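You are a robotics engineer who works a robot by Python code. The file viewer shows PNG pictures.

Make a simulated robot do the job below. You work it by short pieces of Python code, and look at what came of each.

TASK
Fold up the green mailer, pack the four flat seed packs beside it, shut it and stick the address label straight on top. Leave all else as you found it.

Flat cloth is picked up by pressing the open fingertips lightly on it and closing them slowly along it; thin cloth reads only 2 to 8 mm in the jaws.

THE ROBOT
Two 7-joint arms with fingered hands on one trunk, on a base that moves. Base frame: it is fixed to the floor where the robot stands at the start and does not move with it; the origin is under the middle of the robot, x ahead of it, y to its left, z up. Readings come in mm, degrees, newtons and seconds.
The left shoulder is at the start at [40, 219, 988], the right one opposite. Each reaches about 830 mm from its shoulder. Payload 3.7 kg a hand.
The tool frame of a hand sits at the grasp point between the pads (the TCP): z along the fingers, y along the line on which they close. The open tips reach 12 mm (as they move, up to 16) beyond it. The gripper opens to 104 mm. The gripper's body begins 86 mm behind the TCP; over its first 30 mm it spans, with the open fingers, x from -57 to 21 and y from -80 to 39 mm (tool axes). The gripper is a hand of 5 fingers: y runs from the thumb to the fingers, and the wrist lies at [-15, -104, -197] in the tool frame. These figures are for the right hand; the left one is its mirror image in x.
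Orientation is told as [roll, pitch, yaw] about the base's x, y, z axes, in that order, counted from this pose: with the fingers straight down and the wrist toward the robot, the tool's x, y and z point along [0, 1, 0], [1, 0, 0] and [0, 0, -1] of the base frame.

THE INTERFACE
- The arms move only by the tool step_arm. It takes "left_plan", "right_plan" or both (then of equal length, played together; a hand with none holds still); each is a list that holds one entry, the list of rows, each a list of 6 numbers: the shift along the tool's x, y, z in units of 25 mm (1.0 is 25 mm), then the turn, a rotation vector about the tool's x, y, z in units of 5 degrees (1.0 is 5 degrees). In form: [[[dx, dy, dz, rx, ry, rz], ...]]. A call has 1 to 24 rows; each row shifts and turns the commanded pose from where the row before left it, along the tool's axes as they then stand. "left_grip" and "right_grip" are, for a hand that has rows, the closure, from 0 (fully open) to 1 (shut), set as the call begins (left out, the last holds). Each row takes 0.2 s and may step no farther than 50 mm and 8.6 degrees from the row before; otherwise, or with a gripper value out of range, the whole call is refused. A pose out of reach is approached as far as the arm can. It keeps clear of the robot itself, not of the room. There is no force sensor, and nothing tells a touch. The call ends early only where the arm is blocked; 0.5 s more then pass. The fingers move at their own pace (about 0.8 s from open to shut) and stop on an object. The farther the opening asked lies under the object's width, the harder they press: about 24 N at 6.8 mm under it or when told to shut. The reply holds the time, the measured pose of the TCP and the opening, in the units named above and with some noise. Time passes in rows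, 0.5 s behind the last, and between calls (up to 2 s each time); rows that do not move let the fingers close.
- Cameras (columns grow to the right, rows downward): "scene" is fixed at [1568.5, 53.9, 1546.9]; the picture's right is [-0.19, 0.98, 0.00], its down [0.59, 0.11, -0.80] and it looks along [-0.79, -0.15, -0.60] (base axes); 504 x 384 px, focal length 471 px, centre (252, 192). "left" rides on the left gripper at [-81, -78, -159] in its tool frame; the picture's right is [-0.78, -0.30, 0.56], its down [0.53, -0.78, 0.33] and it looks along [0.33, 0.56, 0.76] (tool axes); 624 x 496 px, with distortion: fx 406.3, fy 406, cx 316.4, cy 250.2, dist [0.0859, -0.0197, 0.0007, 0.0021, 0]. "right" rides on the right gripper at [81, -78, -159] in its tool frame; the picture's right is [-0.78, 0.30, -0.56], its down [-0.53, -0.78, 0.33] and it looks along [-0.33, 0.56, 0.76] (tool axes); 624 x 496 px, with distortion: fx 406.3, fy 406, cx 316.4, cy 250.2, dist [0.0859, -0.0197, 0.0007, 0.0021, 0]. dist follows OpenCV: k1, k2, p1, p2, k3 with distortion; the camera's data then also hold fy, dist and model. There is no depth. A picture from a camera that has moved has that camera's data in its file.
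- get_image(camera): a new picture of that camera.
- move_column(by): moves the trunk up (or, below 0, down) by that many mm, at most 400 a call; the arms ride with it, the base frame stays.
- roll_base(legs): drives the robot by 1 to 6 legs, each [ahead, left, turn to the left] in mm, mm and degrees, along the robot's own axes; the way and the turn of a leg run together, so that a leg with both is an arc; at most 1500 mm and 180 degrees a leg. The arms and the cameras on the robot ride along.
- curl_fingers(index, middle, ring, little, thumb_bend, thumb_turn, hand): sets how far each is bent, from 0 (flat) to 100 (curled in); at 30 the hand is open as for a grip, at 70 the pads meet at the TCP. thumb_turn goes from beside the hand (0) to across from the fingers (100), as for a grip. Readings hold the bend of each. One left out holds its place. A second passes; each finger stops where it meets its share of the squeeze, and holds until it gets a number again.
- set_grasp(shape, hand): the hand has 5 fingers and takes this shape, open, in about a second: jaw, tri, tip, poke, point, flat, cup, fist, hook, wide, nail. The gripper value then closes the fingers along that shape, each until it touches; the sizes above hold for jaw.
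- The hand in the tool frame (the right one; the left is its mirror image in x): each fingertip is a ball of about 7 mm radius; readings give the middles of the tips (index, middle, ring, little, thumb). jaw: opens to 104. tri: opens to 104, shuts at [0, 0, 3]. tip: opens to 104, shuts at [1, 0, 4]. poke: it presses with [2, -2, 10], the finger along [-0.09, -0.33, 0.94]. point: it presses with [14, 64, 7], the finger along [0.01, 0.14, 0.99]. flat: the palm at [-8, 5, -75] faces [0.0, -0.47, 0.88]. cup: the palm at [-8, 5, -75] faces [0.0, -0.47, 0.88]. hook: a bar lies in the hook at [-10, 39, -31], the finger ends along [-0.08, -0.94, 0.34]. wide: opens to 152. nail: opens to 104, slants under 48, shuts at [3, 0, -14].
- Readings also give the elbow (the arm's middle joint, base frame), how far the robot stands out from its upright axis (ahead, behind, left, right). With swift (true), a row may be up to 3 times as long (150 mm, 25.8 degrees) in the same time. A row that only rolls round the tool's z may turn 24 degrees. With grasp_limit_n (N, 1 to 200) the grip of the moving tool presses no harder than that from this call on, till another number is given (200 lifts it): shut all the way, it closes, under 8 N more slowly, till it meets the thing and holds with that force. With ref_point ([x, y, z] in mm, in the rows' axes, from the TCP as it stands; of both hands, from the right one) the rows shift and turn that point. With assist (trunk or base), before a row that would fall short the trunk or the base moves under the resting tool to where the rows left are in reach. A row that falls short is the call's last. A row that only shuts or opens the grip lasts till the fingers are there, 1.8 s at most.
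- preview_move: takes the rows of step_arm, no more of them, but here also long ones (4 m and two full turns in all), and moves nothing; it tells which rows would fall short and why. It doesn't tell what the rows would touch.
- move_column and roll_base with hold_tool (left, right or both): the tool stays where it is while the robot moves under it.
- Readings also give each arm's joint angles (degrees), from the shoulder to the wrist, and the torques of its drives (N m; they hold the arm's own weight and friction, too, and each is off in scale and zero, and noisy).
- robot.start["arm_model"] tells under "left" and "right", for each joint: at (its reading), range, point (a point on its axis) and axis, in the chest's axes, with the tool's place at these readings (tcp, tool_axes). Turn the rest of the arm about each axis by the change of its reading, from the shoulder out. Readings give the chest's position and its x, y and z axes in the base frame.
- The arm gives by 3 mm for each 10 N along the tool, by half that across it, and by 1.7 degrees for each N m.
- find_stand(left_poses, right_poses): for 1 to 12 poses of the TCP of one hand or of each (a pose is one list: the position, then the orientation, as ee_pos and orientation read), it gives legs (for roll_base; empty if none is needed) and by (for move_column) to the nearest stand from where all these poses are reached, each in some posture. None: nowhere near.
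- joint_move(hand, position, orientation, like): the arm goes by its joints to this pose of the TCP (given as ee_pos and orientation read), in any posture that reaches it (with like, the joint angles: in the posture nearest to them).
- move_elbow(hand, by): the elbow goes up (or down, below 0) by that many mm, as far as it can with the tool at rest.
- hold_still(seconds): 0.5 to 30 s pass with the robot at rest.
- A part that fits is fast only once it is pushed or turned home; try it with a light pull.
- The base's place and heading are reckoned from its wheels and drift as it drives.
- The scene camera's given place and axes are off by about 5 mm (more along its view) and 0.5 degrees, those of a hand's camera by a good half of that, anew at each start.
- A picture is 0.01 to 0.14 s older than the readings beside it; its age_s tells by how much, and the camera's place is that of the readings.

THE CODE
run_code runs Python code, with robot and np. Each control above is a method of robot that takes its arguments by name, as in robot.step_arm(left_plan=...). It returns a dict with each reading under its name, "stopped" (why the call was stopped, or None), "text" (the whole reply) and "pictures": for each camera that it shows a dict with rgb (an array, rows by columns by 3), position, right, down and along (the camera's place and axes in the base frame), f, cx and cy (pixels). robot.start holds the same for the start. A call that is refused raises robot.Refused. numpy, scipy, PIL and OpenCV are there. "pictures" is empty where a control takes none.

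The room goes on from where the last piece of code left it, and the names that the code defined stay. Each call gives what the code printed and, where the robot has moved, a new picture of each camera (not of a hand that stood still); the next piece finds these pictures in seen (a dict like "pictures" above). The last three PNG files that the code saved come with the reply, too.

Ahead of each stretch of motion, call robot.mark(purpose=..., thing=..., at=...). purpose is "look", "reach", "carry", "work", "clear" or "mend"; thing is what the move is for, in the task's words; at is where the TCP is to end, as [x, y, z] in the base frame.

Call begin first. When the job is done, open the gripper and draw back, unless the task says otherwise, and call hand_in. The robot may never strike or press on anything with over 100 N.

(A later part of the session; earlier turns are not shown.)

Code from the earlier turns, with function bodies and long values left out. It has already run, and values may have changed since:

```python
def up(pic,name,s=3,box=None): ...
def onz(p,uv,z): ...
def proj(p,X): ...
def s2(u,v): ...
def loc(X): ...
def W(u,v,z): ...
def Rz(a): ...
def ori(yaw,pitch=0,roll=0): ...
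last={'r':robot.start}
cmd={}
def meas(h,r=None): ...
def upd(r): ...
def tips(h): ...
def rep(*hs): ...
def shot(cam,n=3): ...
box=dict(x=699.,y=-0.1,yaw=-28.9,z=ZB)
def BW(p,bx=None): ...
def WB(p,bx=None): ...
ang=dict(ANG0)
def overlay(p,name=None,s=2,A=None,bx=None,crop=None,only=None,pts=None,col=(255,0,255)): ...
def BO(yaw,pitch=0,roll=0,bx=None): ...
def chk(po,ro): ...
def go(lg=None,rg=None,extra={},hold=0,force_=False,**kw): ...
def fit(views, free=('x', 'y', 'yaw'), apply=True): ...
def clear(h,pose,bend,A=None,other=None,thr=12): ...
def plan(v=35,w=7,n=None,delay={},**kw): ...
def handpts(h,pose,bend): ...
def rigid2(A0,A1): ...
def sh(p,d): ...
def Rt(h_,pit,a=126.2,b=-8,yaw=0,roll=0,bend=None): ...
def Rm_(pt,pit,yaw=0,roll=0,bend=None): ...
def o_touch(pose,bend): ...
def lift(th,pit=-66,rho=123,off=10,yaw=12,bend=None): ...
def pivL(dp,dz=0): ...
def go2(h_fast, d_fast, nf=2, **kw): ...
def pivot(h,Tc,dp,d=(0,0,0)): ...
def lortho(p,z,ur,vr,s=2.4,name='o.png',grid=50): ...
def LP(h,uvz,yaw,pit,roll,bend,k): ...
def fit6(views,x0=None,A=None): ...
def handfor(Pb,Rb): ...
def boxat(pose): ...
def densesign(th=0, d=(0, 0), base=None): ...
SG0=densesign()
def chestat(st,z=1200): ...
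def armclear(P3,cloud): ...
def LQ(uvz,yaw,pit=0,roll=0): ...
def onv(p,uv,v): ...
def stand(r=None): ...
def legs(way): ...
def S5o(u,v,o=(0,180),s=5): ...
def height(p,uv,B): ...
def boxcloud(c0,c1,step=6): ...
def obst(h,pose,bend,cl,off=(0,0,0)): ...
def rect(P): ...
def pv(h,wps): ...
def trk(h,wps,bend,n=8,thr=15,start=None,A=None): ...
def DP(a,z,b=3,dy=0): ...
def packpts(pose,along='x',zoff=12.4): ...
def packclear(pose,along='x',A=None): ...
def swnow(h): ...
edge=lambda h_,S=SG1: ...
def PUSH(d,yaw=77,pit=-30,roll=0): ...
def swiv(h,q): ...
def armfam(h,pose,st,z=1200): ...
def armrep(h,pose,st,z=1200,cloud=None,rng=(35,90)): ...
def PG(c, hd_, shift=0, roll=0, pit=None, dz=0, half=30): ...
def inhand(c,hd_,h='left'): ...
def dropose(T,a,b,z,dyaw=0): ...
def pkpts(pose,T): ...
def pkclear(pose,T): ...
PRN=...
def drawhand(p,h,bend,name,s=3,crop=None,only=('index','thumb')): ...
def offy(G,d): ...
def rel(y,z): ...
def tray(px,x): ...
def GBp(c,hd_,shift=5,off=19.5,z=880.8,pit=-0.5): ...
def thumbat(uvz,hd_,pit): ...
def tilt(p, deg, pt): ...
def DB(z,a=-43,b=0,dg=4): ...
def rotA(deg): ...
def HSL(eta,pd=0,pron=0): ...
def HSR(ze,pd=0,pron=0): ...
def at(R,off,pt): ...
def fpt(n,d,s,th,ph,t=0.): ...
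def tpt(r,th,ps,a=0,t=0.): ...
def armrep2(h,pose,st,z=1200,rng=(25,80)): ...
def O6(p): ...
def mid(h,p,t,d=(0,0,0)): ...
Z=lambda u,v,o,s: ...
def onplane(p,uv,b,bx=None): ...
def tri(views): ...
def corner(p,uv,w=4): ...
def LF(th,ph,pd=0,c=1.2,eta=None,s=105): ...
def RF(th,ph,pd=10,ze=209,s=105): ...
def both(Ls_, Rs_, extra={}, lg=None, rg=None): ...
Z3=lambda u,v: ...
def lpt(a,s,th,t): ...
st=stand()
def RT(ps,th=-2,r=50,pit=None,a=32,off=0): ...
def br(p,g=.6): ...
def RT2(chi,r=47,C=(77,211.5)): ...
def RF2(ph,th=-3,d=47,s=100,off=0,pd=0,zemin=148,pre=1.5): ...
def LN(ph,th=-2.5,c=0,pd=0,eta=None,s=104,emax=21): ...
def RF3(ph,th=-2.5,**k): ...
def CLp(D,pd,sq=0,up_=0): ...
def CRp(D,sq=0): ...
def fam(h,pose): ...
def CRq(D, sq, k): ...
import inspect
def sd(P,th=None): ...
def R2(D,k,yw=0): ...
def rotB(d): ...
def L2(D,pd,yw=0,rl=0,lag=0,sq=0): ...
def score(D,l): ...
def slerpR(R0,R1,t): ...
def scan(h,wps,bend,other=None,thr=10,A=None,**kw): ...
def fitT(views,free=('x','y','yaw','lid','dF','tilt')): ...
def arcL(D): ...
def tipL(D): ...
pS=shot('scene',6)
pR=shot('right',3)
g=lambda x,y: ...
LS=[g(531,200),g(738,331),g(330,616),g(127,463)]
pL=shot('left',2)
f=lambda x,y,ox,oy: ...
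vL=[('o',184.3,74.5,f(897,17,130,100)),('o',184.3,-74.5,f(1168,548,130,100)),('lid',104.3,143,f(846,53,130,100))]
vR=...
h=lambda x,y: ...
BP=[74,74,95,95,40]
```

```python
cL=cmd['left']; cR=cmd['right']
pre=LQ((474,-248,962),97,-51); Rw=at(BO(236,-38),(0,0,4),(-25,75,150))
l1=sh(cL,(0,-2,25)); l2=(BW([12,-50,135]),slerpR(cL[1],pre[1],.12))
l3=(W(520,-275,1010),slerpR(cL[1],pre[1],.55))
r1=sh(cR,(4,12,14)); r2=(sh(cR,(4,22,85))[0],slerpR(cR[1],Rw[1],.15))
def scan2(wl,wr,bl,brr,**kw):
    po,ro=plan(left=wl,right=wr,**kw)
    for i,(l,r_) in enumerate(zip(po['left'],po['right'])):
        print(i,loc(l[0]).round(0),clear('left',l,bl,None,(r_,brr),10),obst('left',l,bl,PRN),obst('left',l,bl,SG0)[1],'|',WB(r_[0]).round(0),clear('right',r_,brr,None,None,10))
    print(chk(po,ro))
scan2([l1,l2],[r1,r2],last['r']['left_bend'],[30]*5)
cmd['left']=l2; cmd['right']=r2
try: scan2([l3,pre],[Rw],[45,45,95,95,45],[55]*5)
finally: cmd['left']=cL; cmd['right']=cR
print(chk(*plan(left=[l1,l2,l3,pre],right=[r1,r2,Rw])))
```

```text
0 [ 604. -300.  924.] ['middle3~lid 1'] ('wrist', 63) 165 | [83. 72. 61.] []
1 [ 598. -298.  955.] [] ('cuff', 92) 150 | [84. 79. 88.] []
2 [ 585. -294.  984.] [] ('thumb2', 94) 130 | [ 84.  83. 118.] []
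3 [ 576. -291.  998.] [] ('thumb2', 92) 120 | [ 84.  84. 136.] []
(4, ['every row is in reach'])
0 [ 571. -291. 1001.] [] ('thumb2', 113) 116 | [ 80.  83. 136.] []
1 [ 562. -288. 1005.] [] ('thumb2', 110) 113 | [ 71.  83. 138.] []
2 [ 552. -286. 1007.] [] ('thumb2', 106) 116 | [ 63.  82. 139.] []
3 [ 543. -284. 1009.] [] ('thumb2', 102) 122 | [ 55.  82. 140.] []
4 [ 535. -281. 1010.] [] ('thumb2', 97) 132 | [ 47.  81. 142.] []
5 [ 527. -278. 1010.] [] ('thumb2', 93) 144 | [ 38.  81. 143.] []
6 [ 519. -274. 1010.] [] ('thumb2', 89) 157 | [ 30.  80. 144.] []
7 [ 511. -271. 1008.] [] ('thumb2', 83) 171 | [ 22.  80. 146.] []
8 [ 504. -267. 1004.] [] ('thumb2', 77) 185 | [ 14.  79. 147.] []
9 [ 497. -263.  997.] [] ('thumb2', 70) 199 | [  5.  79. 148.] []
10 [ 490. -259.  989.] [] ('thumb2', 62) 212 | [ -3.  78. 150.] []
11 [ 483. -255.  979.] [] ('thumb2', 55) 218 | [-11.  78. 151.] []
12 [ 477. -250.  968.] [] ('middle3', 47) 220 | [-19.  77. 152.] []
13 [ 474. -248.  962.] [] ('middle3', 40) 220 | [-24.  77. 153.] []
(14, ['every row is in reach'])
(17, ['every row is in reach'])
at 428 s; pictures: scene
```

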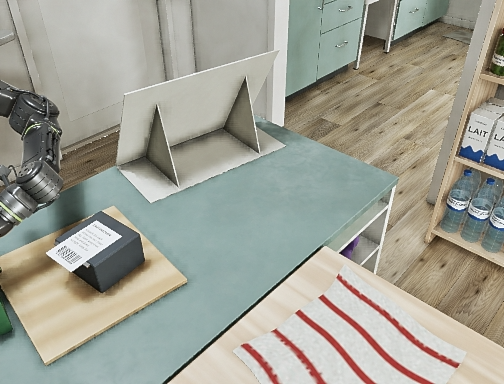

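```python
robot.mark(purpose='reach',thing='address label',at=[float(x) for x in pre[0]])
go(left=[l1,l2],right=[r1,r2])
go(left=[l3,pre],right=[Rw],lg=.45,rg=1.)
rep(); print(last['r']['left_fingertips'],last['r']['right_fingertips'])
pL=shot('left'); pR=shot('right'); pS=shot('scene',4)
up(pL,'a.png',1.7); overlay(br(pR,.8),'b.png',s=1.7,only=['lid','F','oF','oN','B'])
```

```text
left P [ 995.1 -447.2  964.9] err [ 2.2 -0.5  2.9] [ 0.2 -0.   0.1] gap 56.0 bend [48.0, 48.0, 95.0, 96.0, 49.0, 100.0] 
   q [-2.1, 10.8, 4.5, 119.9, -36.1, -41.1, 41.5] elbow [692.5, -816.8, 888.1]
right P [1180.5 -596.  1015.8] err [ 1.4 -3.  -0.7] [-0.   0.2  0.1] gap 1.2 bend [70.0, 71.0, 71.0, 44.0, 66.0, 100.0] 
   q [89.4, 18.5, -106.0, 83.3, 134.4, 1.6, -42.7] elbow [1297.6, -1067.4, 1190.2]
t 433.1 chest [836.8, -1061.3, 1198.0] base [837.5, -1062.5, 40.5]
[[-9.1, 35.4, 4.1], [8.0, 35.8, 4.4], [25.3, -7.2, -56.0], [36.0, -9.0, -60.7], [0.2, -36.1, 3.0]] [[6.4, 3.1, 4.5], [-11.2, 2.6, 4.1], [-26.4, 4.0, 0.5], [-42.8, 43.9, -12.7], [0.2, -13.0, 3.4]]
at 433 s; pictures: scene, right, left, a.png, b.png
```

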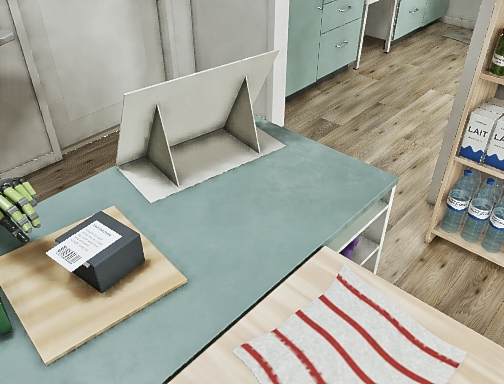

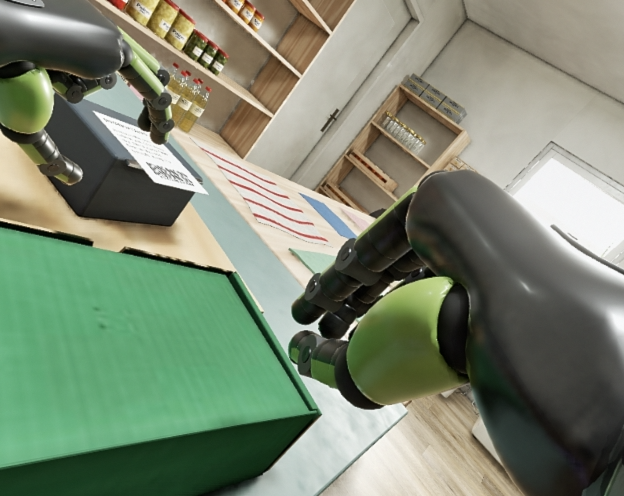

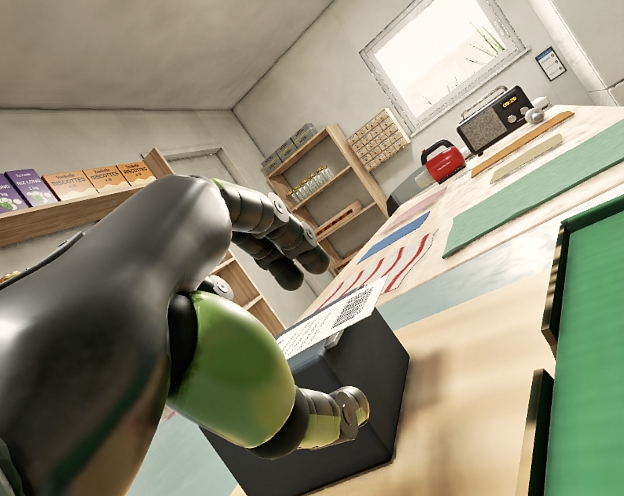

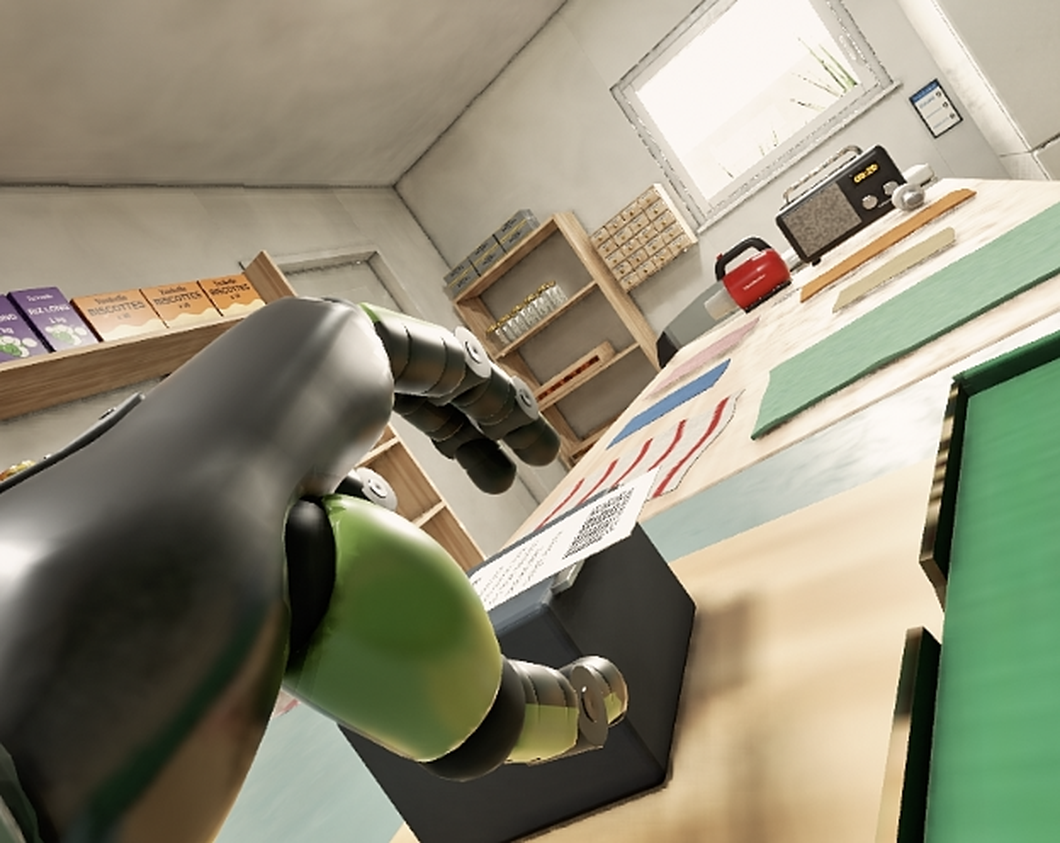

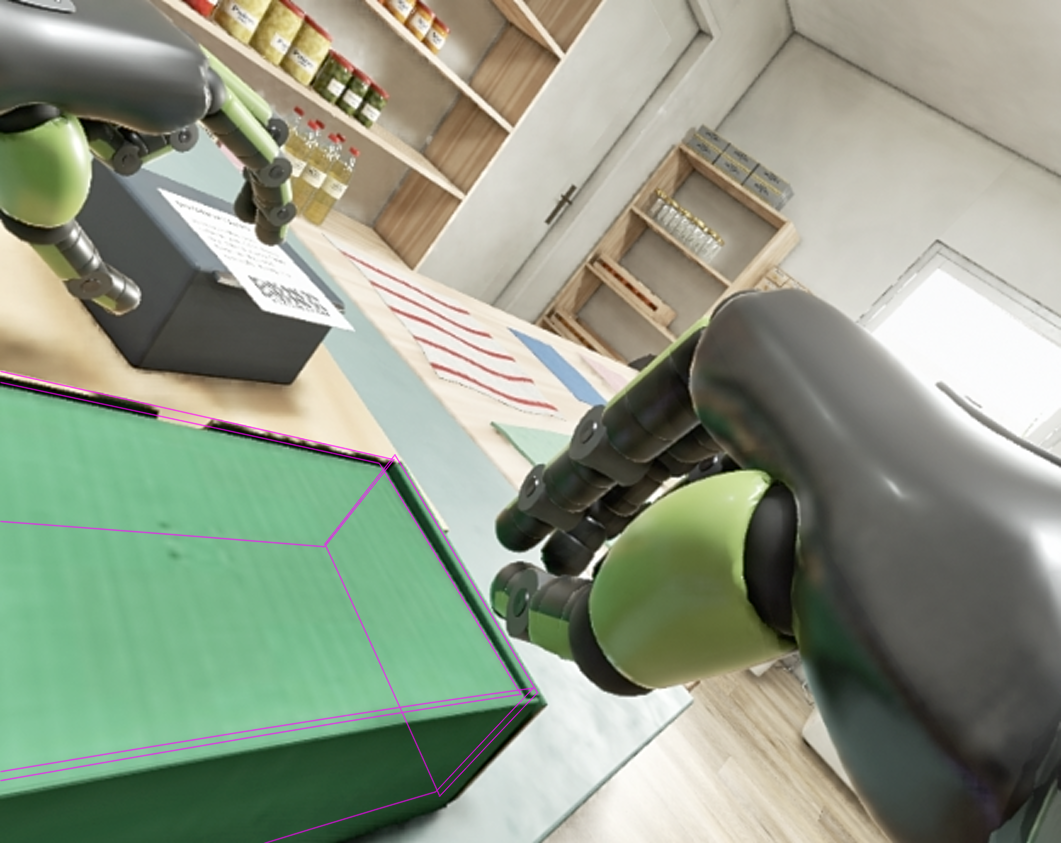

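```python
up(pL,'a.png',7,(270,255,420,375)); up(pR,'b.png',7,(70,90,230,240))
```

```text
at 433 s; pictures: a.png, b.png
```

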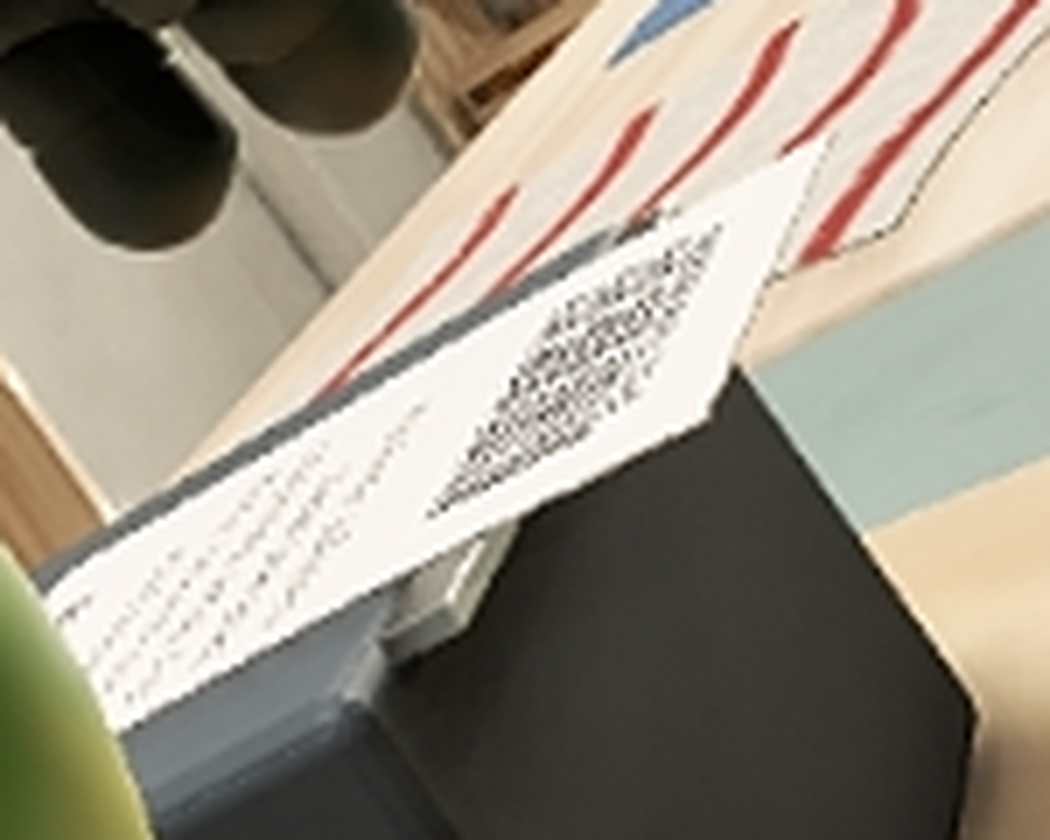

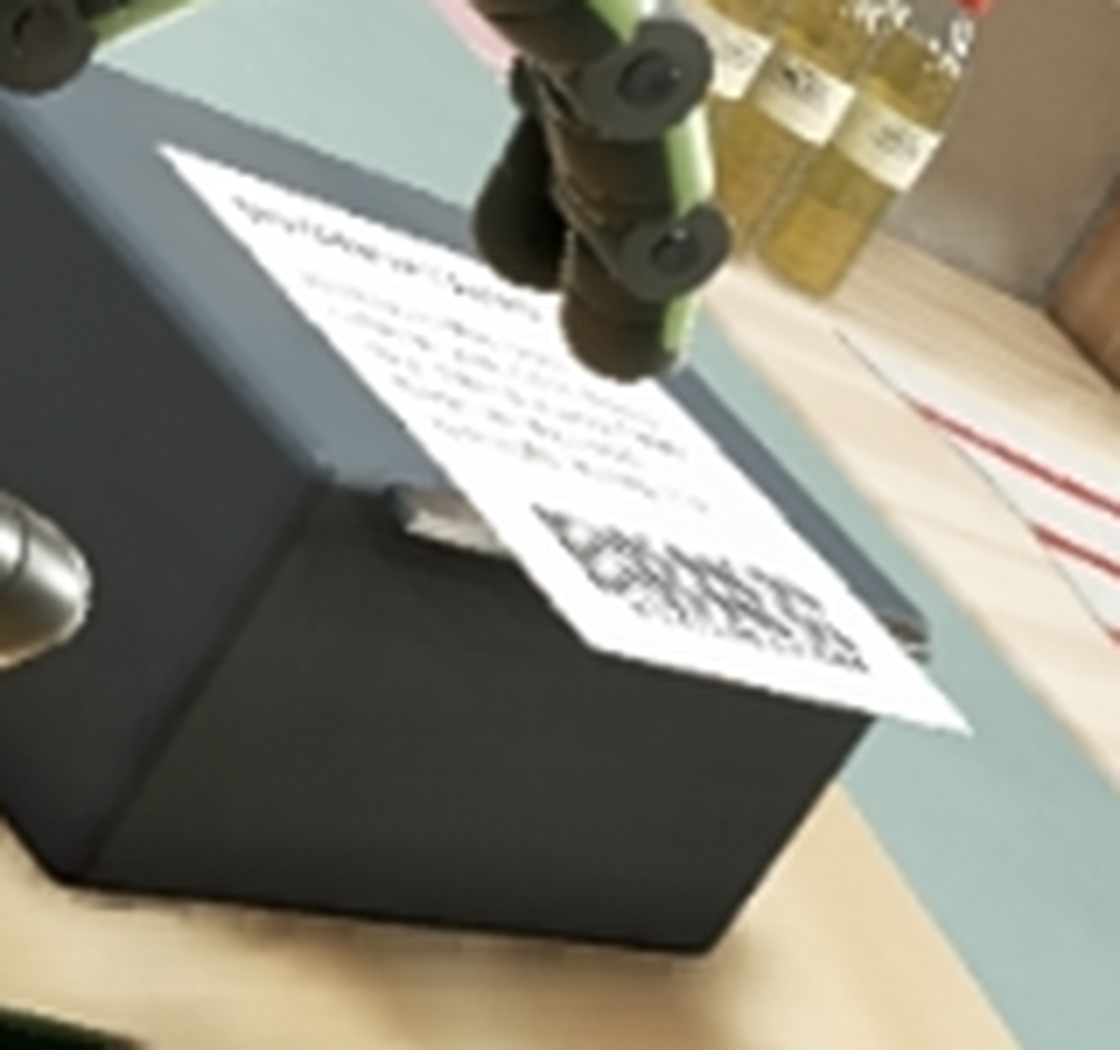

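```python
gl=lambda x,y:(x/7+270-.5,y/7+255-.5); gr=lambda x,y:(x/7+70-.5,y/7+90-.5)
def tri2(v):
    X=tri(v); return loc(X).round(1),[np.round(proj(p,X[None])[0]-u,1).tolist() for p,u in v]
print('near free',tri2([(pL,gl(706,420)),(pR,gr(588,645))]))
print('far free',tri2([(pL,gl(834,133)),(pR,gr(974,736))]))
print('bar near',tri2([(pL,gl(448,603)),(pR,gr(420,512))]))
print('prn top near front',tri2([(pL,gl(355,700)),(pR,gr(325,478))]))
print('prn bottom far front',tri2([(pL,gl(978,712)),(pR,gr(708,955))]))
print('prn bottom near front',tri2([(pL,(391,461)),(pR,gr(75,885))]))
print('rear near',loc(onz(pR,gr(158,145),944)))
print(loc(tips('left')[0]),loc(tips('left')[4]),proj(pR,tips('left')),gr(622,320),gr(30,585))
overlay(pR,'a.png',s=6,only=[],pts=tips('left'),crop=(0,60,230,240)); overlay(pL,'b.png',s=4,only=[],pts=tips('left'),crop=(200,170,430,480))
```

```text
near free (array([ 472.4, -189.2,  939.4]), [[0.1, 0.1], [-0.0, -0.1]])
far free (array([ 468.8, -110.7,  939.2]), [[0.3, 0.2], [0.1, -0.3]])
bar near (array([ 447.4, -200.9,  939.3]), [[0.0, 0.0], [-0.0, -0.1]])
prn top near front (array([ 440.3, -210.1,  937.6]), [[1.3, 0.8], [0.1, -1.0]])
prn bottom far front (array([432.7, -90.3, 863.4]), [[-0.1, -0.0], [-0.0, 0.0]])
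prn bottom near front (array([ 432. , -202.5,  858.2]), [[-1.6, -2.1], [-1.0, 1.1]])
rear near [ 366.8 -200.4  944. ]
[ 482.1 -221.1  989.9] [ 478.5 -267.6  934.9] [[159.2 133.4]
 [147.2 120.9]
 [ 49.8  68.8]
 [ 34.3  54.3]
 [ 70.  169.2]] (158.35714285714286, 135.21428571428572) (73.78571428571429, 173.07142857142856)
at 433 s; pictures: a.png, b.png
```

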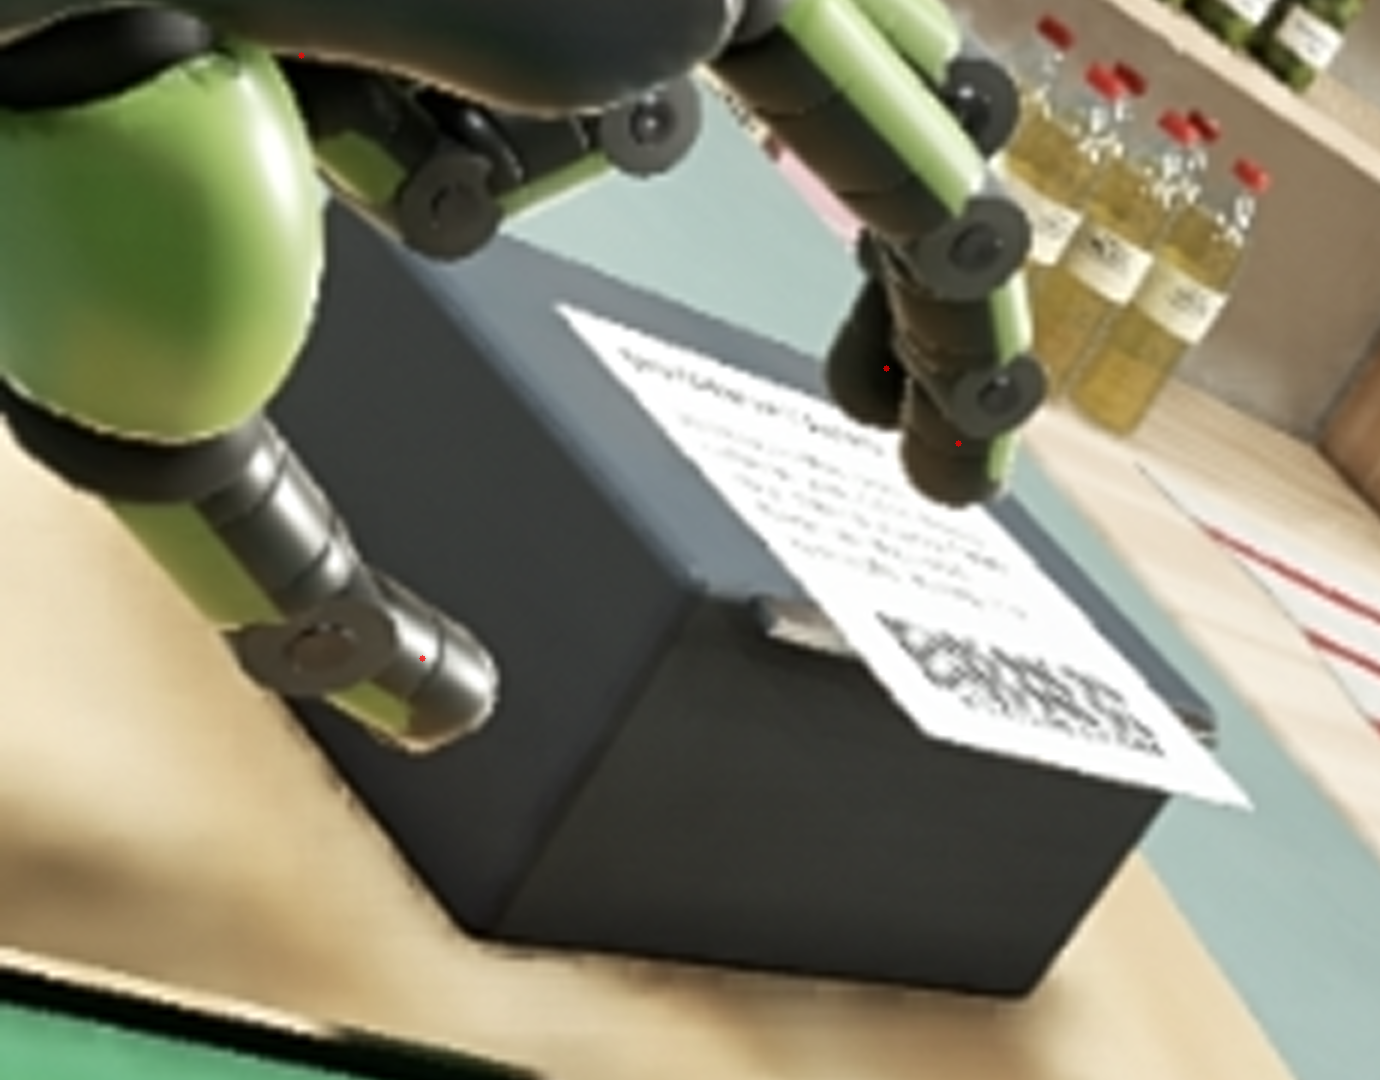

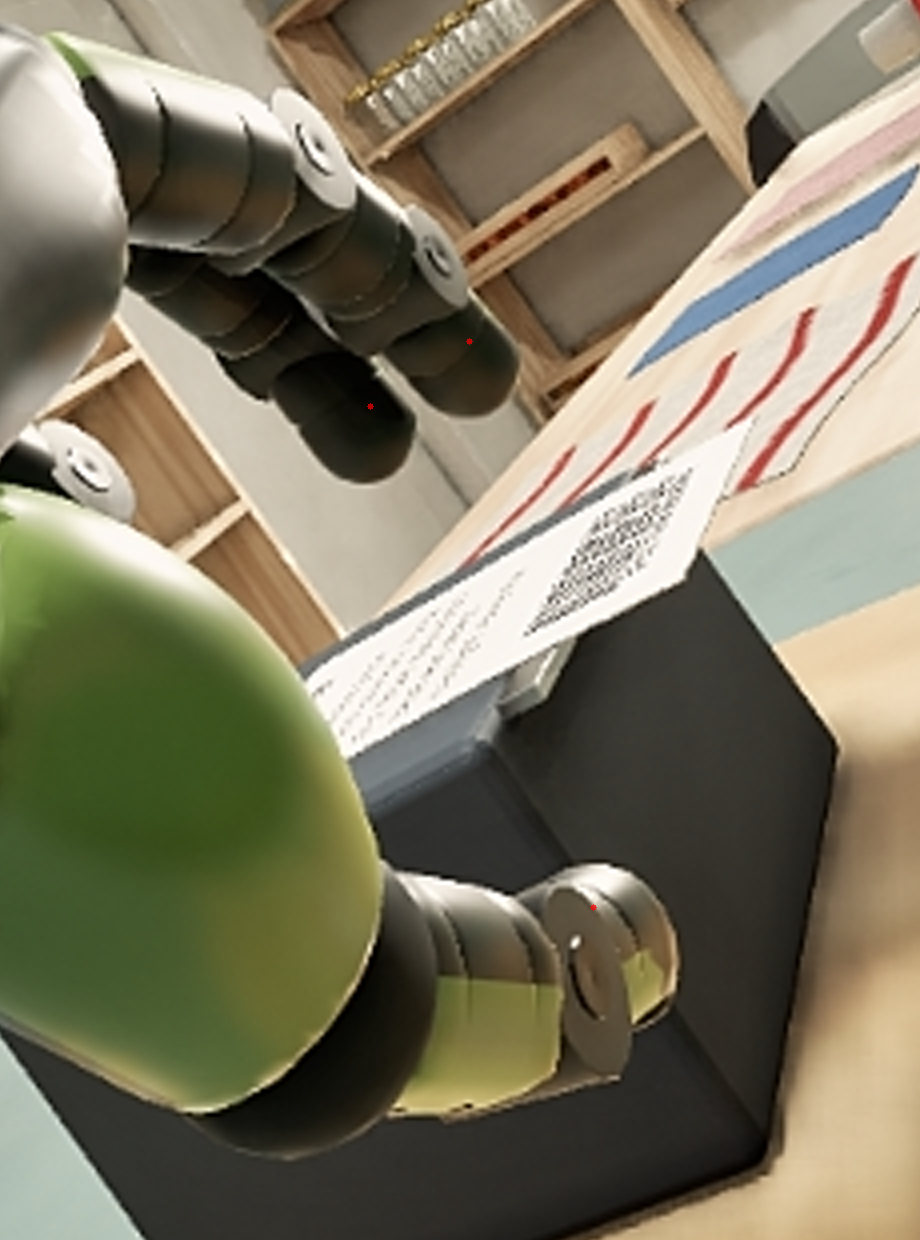

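```python
robot.mark(purpose='reach',thing='address label',at=[float(x) for x in W(463,-178,945)])
r=upd(robot.curl_fingers(index=74,middle=74,hand='left')); print(r.get('stopped'),r['left_bend'],r['left_fingertips']); rep('left')
pL=shot('left',2); pR=shot('right',2)
overlay(pR,'a.png',s=5,only=[],pts=tips('left'),crop=(0,40,230,240)); overlay(pL,'b.png',s=3,only=[],pts=tips('left'),crop=(170,170,430,480))
```

```text
None [73.0, 73.0, 95.0, 96.0, 54.0, 100.0] [[-4.9, -1.3, -1.6], [10.2, -0.7, -3.2], [25.3, -7.2, -56.0], [36.0, -9.0, -60.7], [0.2, -36.1, 3.0]]
left P [ 995.1 -446.9  963.6] err [ 2.2 -0.2  1.6] [ 0.1 -0.1 -0.1] gap 21.5 bend [73.0, 73.0, 95.0, 96.0, 54.0, 100.0] 
   q [-2.1, 10.9, 4.4, 119.7, -36.2, -41.1, 41.6] elbow [692.5, -816.8, 888.1]
t 434.4 chest [836.5, -1061.1, 1198.1] base [837.5, -1062.5, 40.5]
at 434 s; pictures: scene, left, a.png, b.png
```

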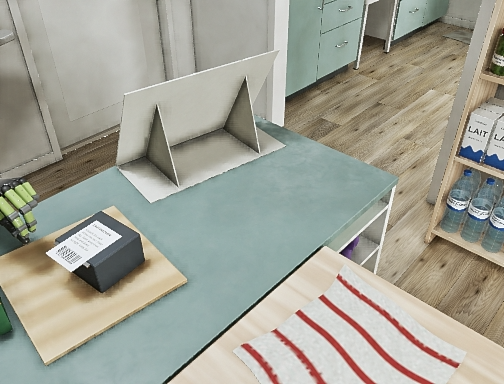

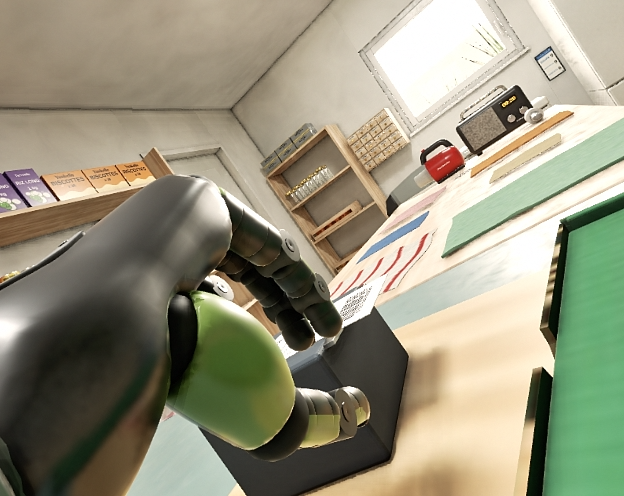

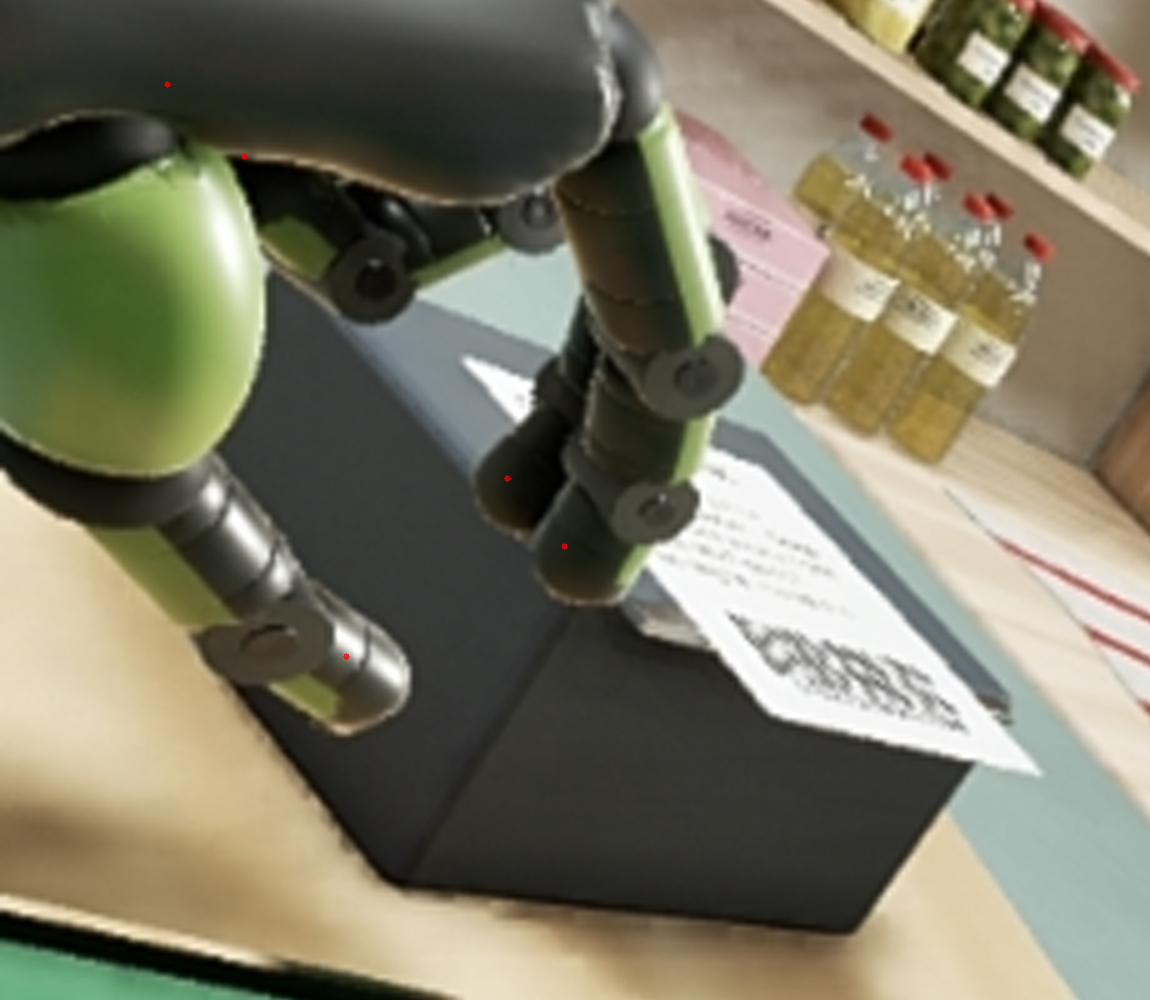

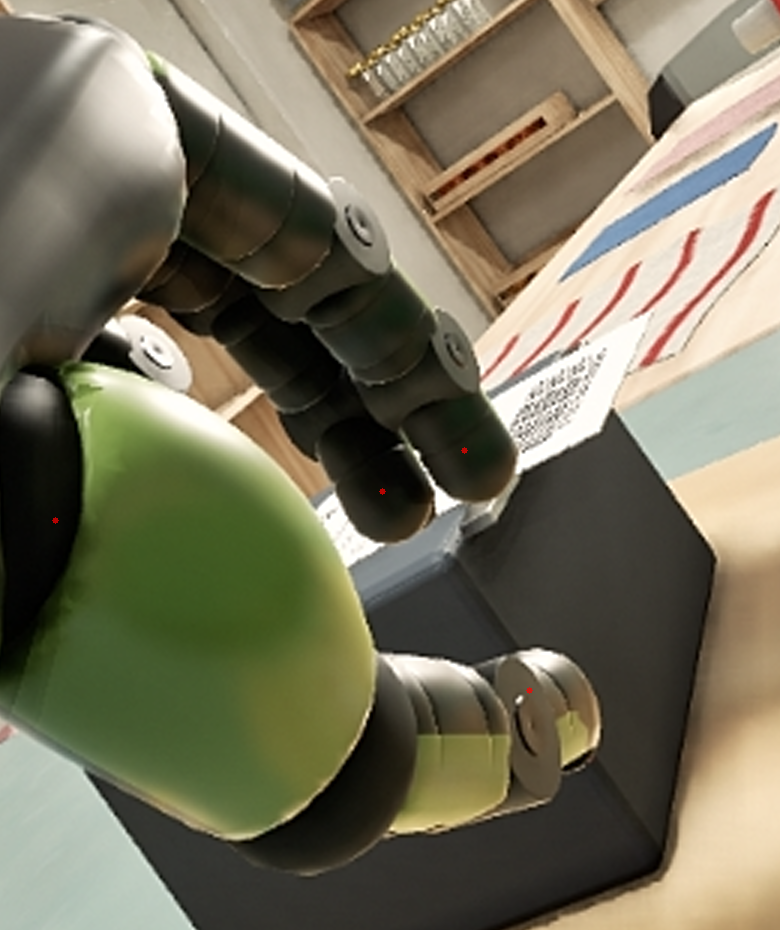

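```python
up(br(pL,.8),'a.png',4,(480,180,624,440)); up(br(pR,.8),'b.png',3.5,(0,210,340,496))
```

```text
at 434 s; pictures: a.png, b.png
```

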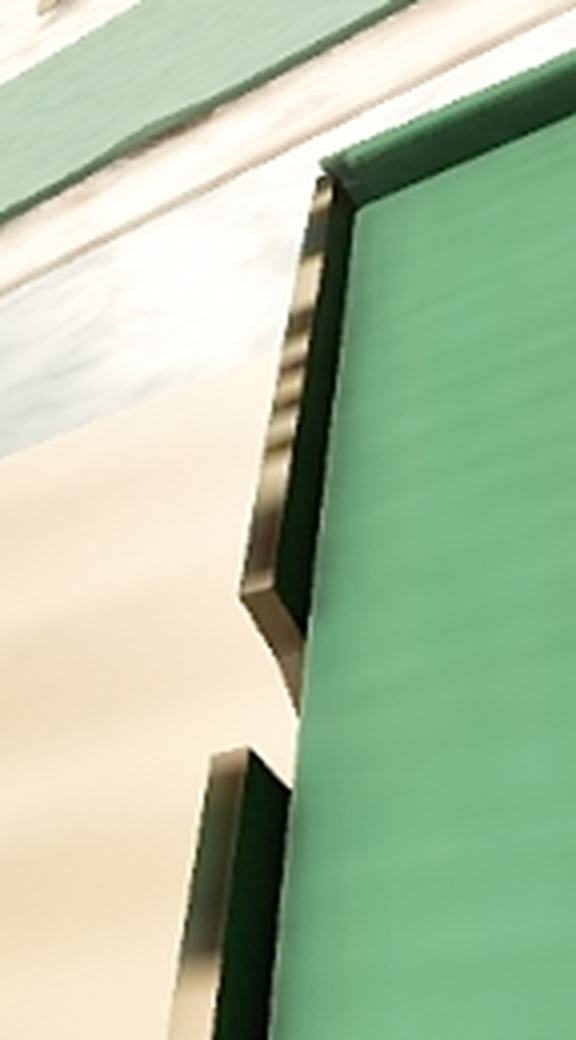

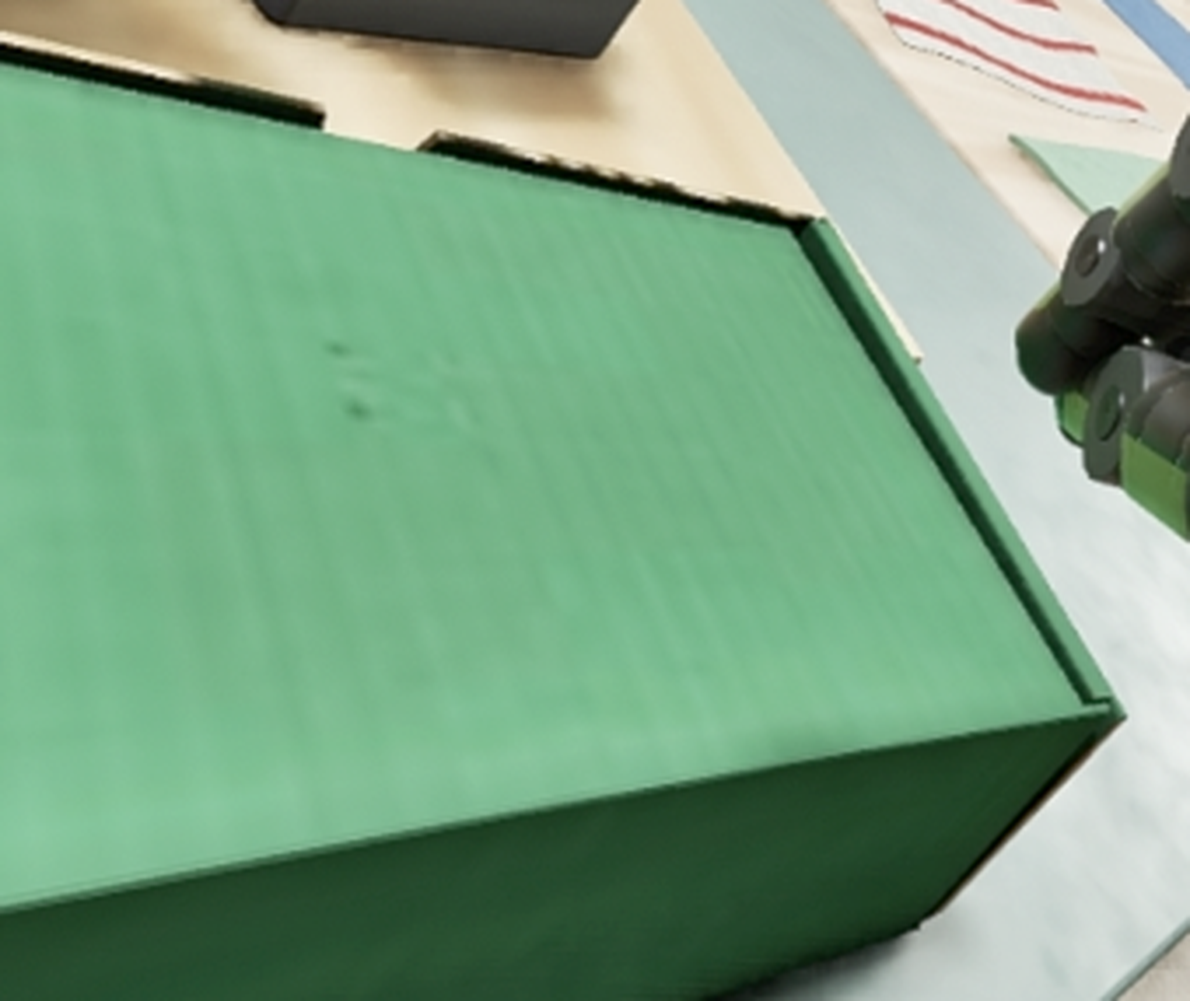

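```python
gl=lambda x,y:(x/4+480-.5,y/4+180-.5); gr=lambda x,y:(x/3.5-.5,y/3.5+210-.5)
for nm,v in [('notchN',[(pL,gl(240,592)),(pR,gr(436,131))]),('notchF',[(pL,gl(212,758)),(pR,gr(323,102))]),('cornerN',[(pL,gl(320,163)),(pR,gr(826,218))]),('lidN',[(pL,gl(356,212)),(pR,gr(793,233))])]:
    print(nm,tri2(v),WB(tri(v)))
print(loc(pL['position']),loc(pR['position']))
print([WB(onz(pR,gr(*u),863.3+z)).round(1) for u,z in [((826,218),70),((1126,716),70),((0,910),70),((0,42),67.5),((323,102),67.5),((436,131),67.5)]])
```

```text
notchN (array([ 557.9, -260.2,  927.2]), [[-0.4, -0.4], [-0.2, 0.2]]) [-14.2 -74.7  63.9]
notchF (array([ 552.1, -282. ,  927.2]), [[-1.7, -1.7], [-0.7, 0.7]]) [  8.3 -75.3  63.9]
cornerN (array([ 583.7, -156.5,  927.6]), [[-0.5, -0.4], [-0.2, 0.3]]) [-121.1  -73.9   64.3]
lidN (array([ 583.7, -165.3,  922.1]), [[-0.5, -0.3], [-0.2, 0.3]]) [-112.6  -71.9   58.8]
[ 578.2 -409.4 1001.1] [ 758.6 -463.8 1091.6]
[array([-112.6,  -66. ,   70. ]), array([-112.5,   81.2,   70. ]), array([71.8, 78.6, 70. ]), array([ 60.1, -67.8,  67.5]), array([ 10.5, -71.1,  67.5]), array([-11.1, -69.7,  67.5])]
at 434 s; pictures: none, as the robot has not moved
```

```python
FT=np.array(last['r']['left_fingertips']); fm=(FT[0]+FT[1])/2; err=meas('left')[0]-cmd['left'][0]
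Rk=ori(100-28.8,-51); THc=np.array([0,-15,3.5])
P=W(465.5,-178,0)-Rk@THc; P[2]=953.5-(Rk@fm)[2]
pk=(P-err,Rk); pm=(pk[0]+W(4,-28,4)-W(0,0,0),Rk)
print([loc(P+Rk@t).round(1) for t in (FT[0],FT[1],FT[4],THc)],clear('left',(P,Rk),[74,74,95,95,48],thr=25),pv('left',[pm,pk]))
robot.mark(purpose='reach',thing='address label',at=[float(x) for x in pk[0]])
go(left=[pm,pk],v=22); rep('left'); print([loc(t).round(1) for t in tips('left')])
pL=shot('left',2); pR=shot('right',2); pS=shot('scene',4)
overlay(pR,'a.png',s=6,only=[],pts=tips('left'),crop=(70,90,260,250)); overlay(br(pL,.8),'b.png',s=4,only=[],pts=tips('left'),crop=(170,230,430,480)); up(pS,'c.png',8,(0,195,130,305))
```

```text
[array([ 469.5, -172.6,  952.8]), array([ 454.8, -176. ,  954.2]), array([ 467.7, -191.5,  922.8]), array([ 465.5, -178. ,  938.9])] ['wrist~oF 23', 'wrist~rF 25'] (4, ['every row is in reach'])
left P [1020.7 -374.8  951.6] err [ 1.6 -0.1  0.4] [-0.1  0.  -0.1] gap 20.1 bend [74.0, 74.0, 95.0, 96.0, 55.0, 100.0] 
   q [9.6, 13.9, 4.2, 103.1, -38.9, -38.4, 47.4] elbow [728.7, -766.9, 896.3]
t 436.0 chest [838.9, -1059.9, 1198.1] base [837.5, -1062.5, 40.5]
[array([ 469.8, -173.7,  950.5]), array([ 454.3, -177.4,  953.5]), array([ 447.1, -223.3,  981.3]), array([ 437.4, -229.8,  982.9]), array([ 467.1, -191.8,  921.7])]
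at 436 s; pictures: scene, left, a.png, b.png, c.png
```

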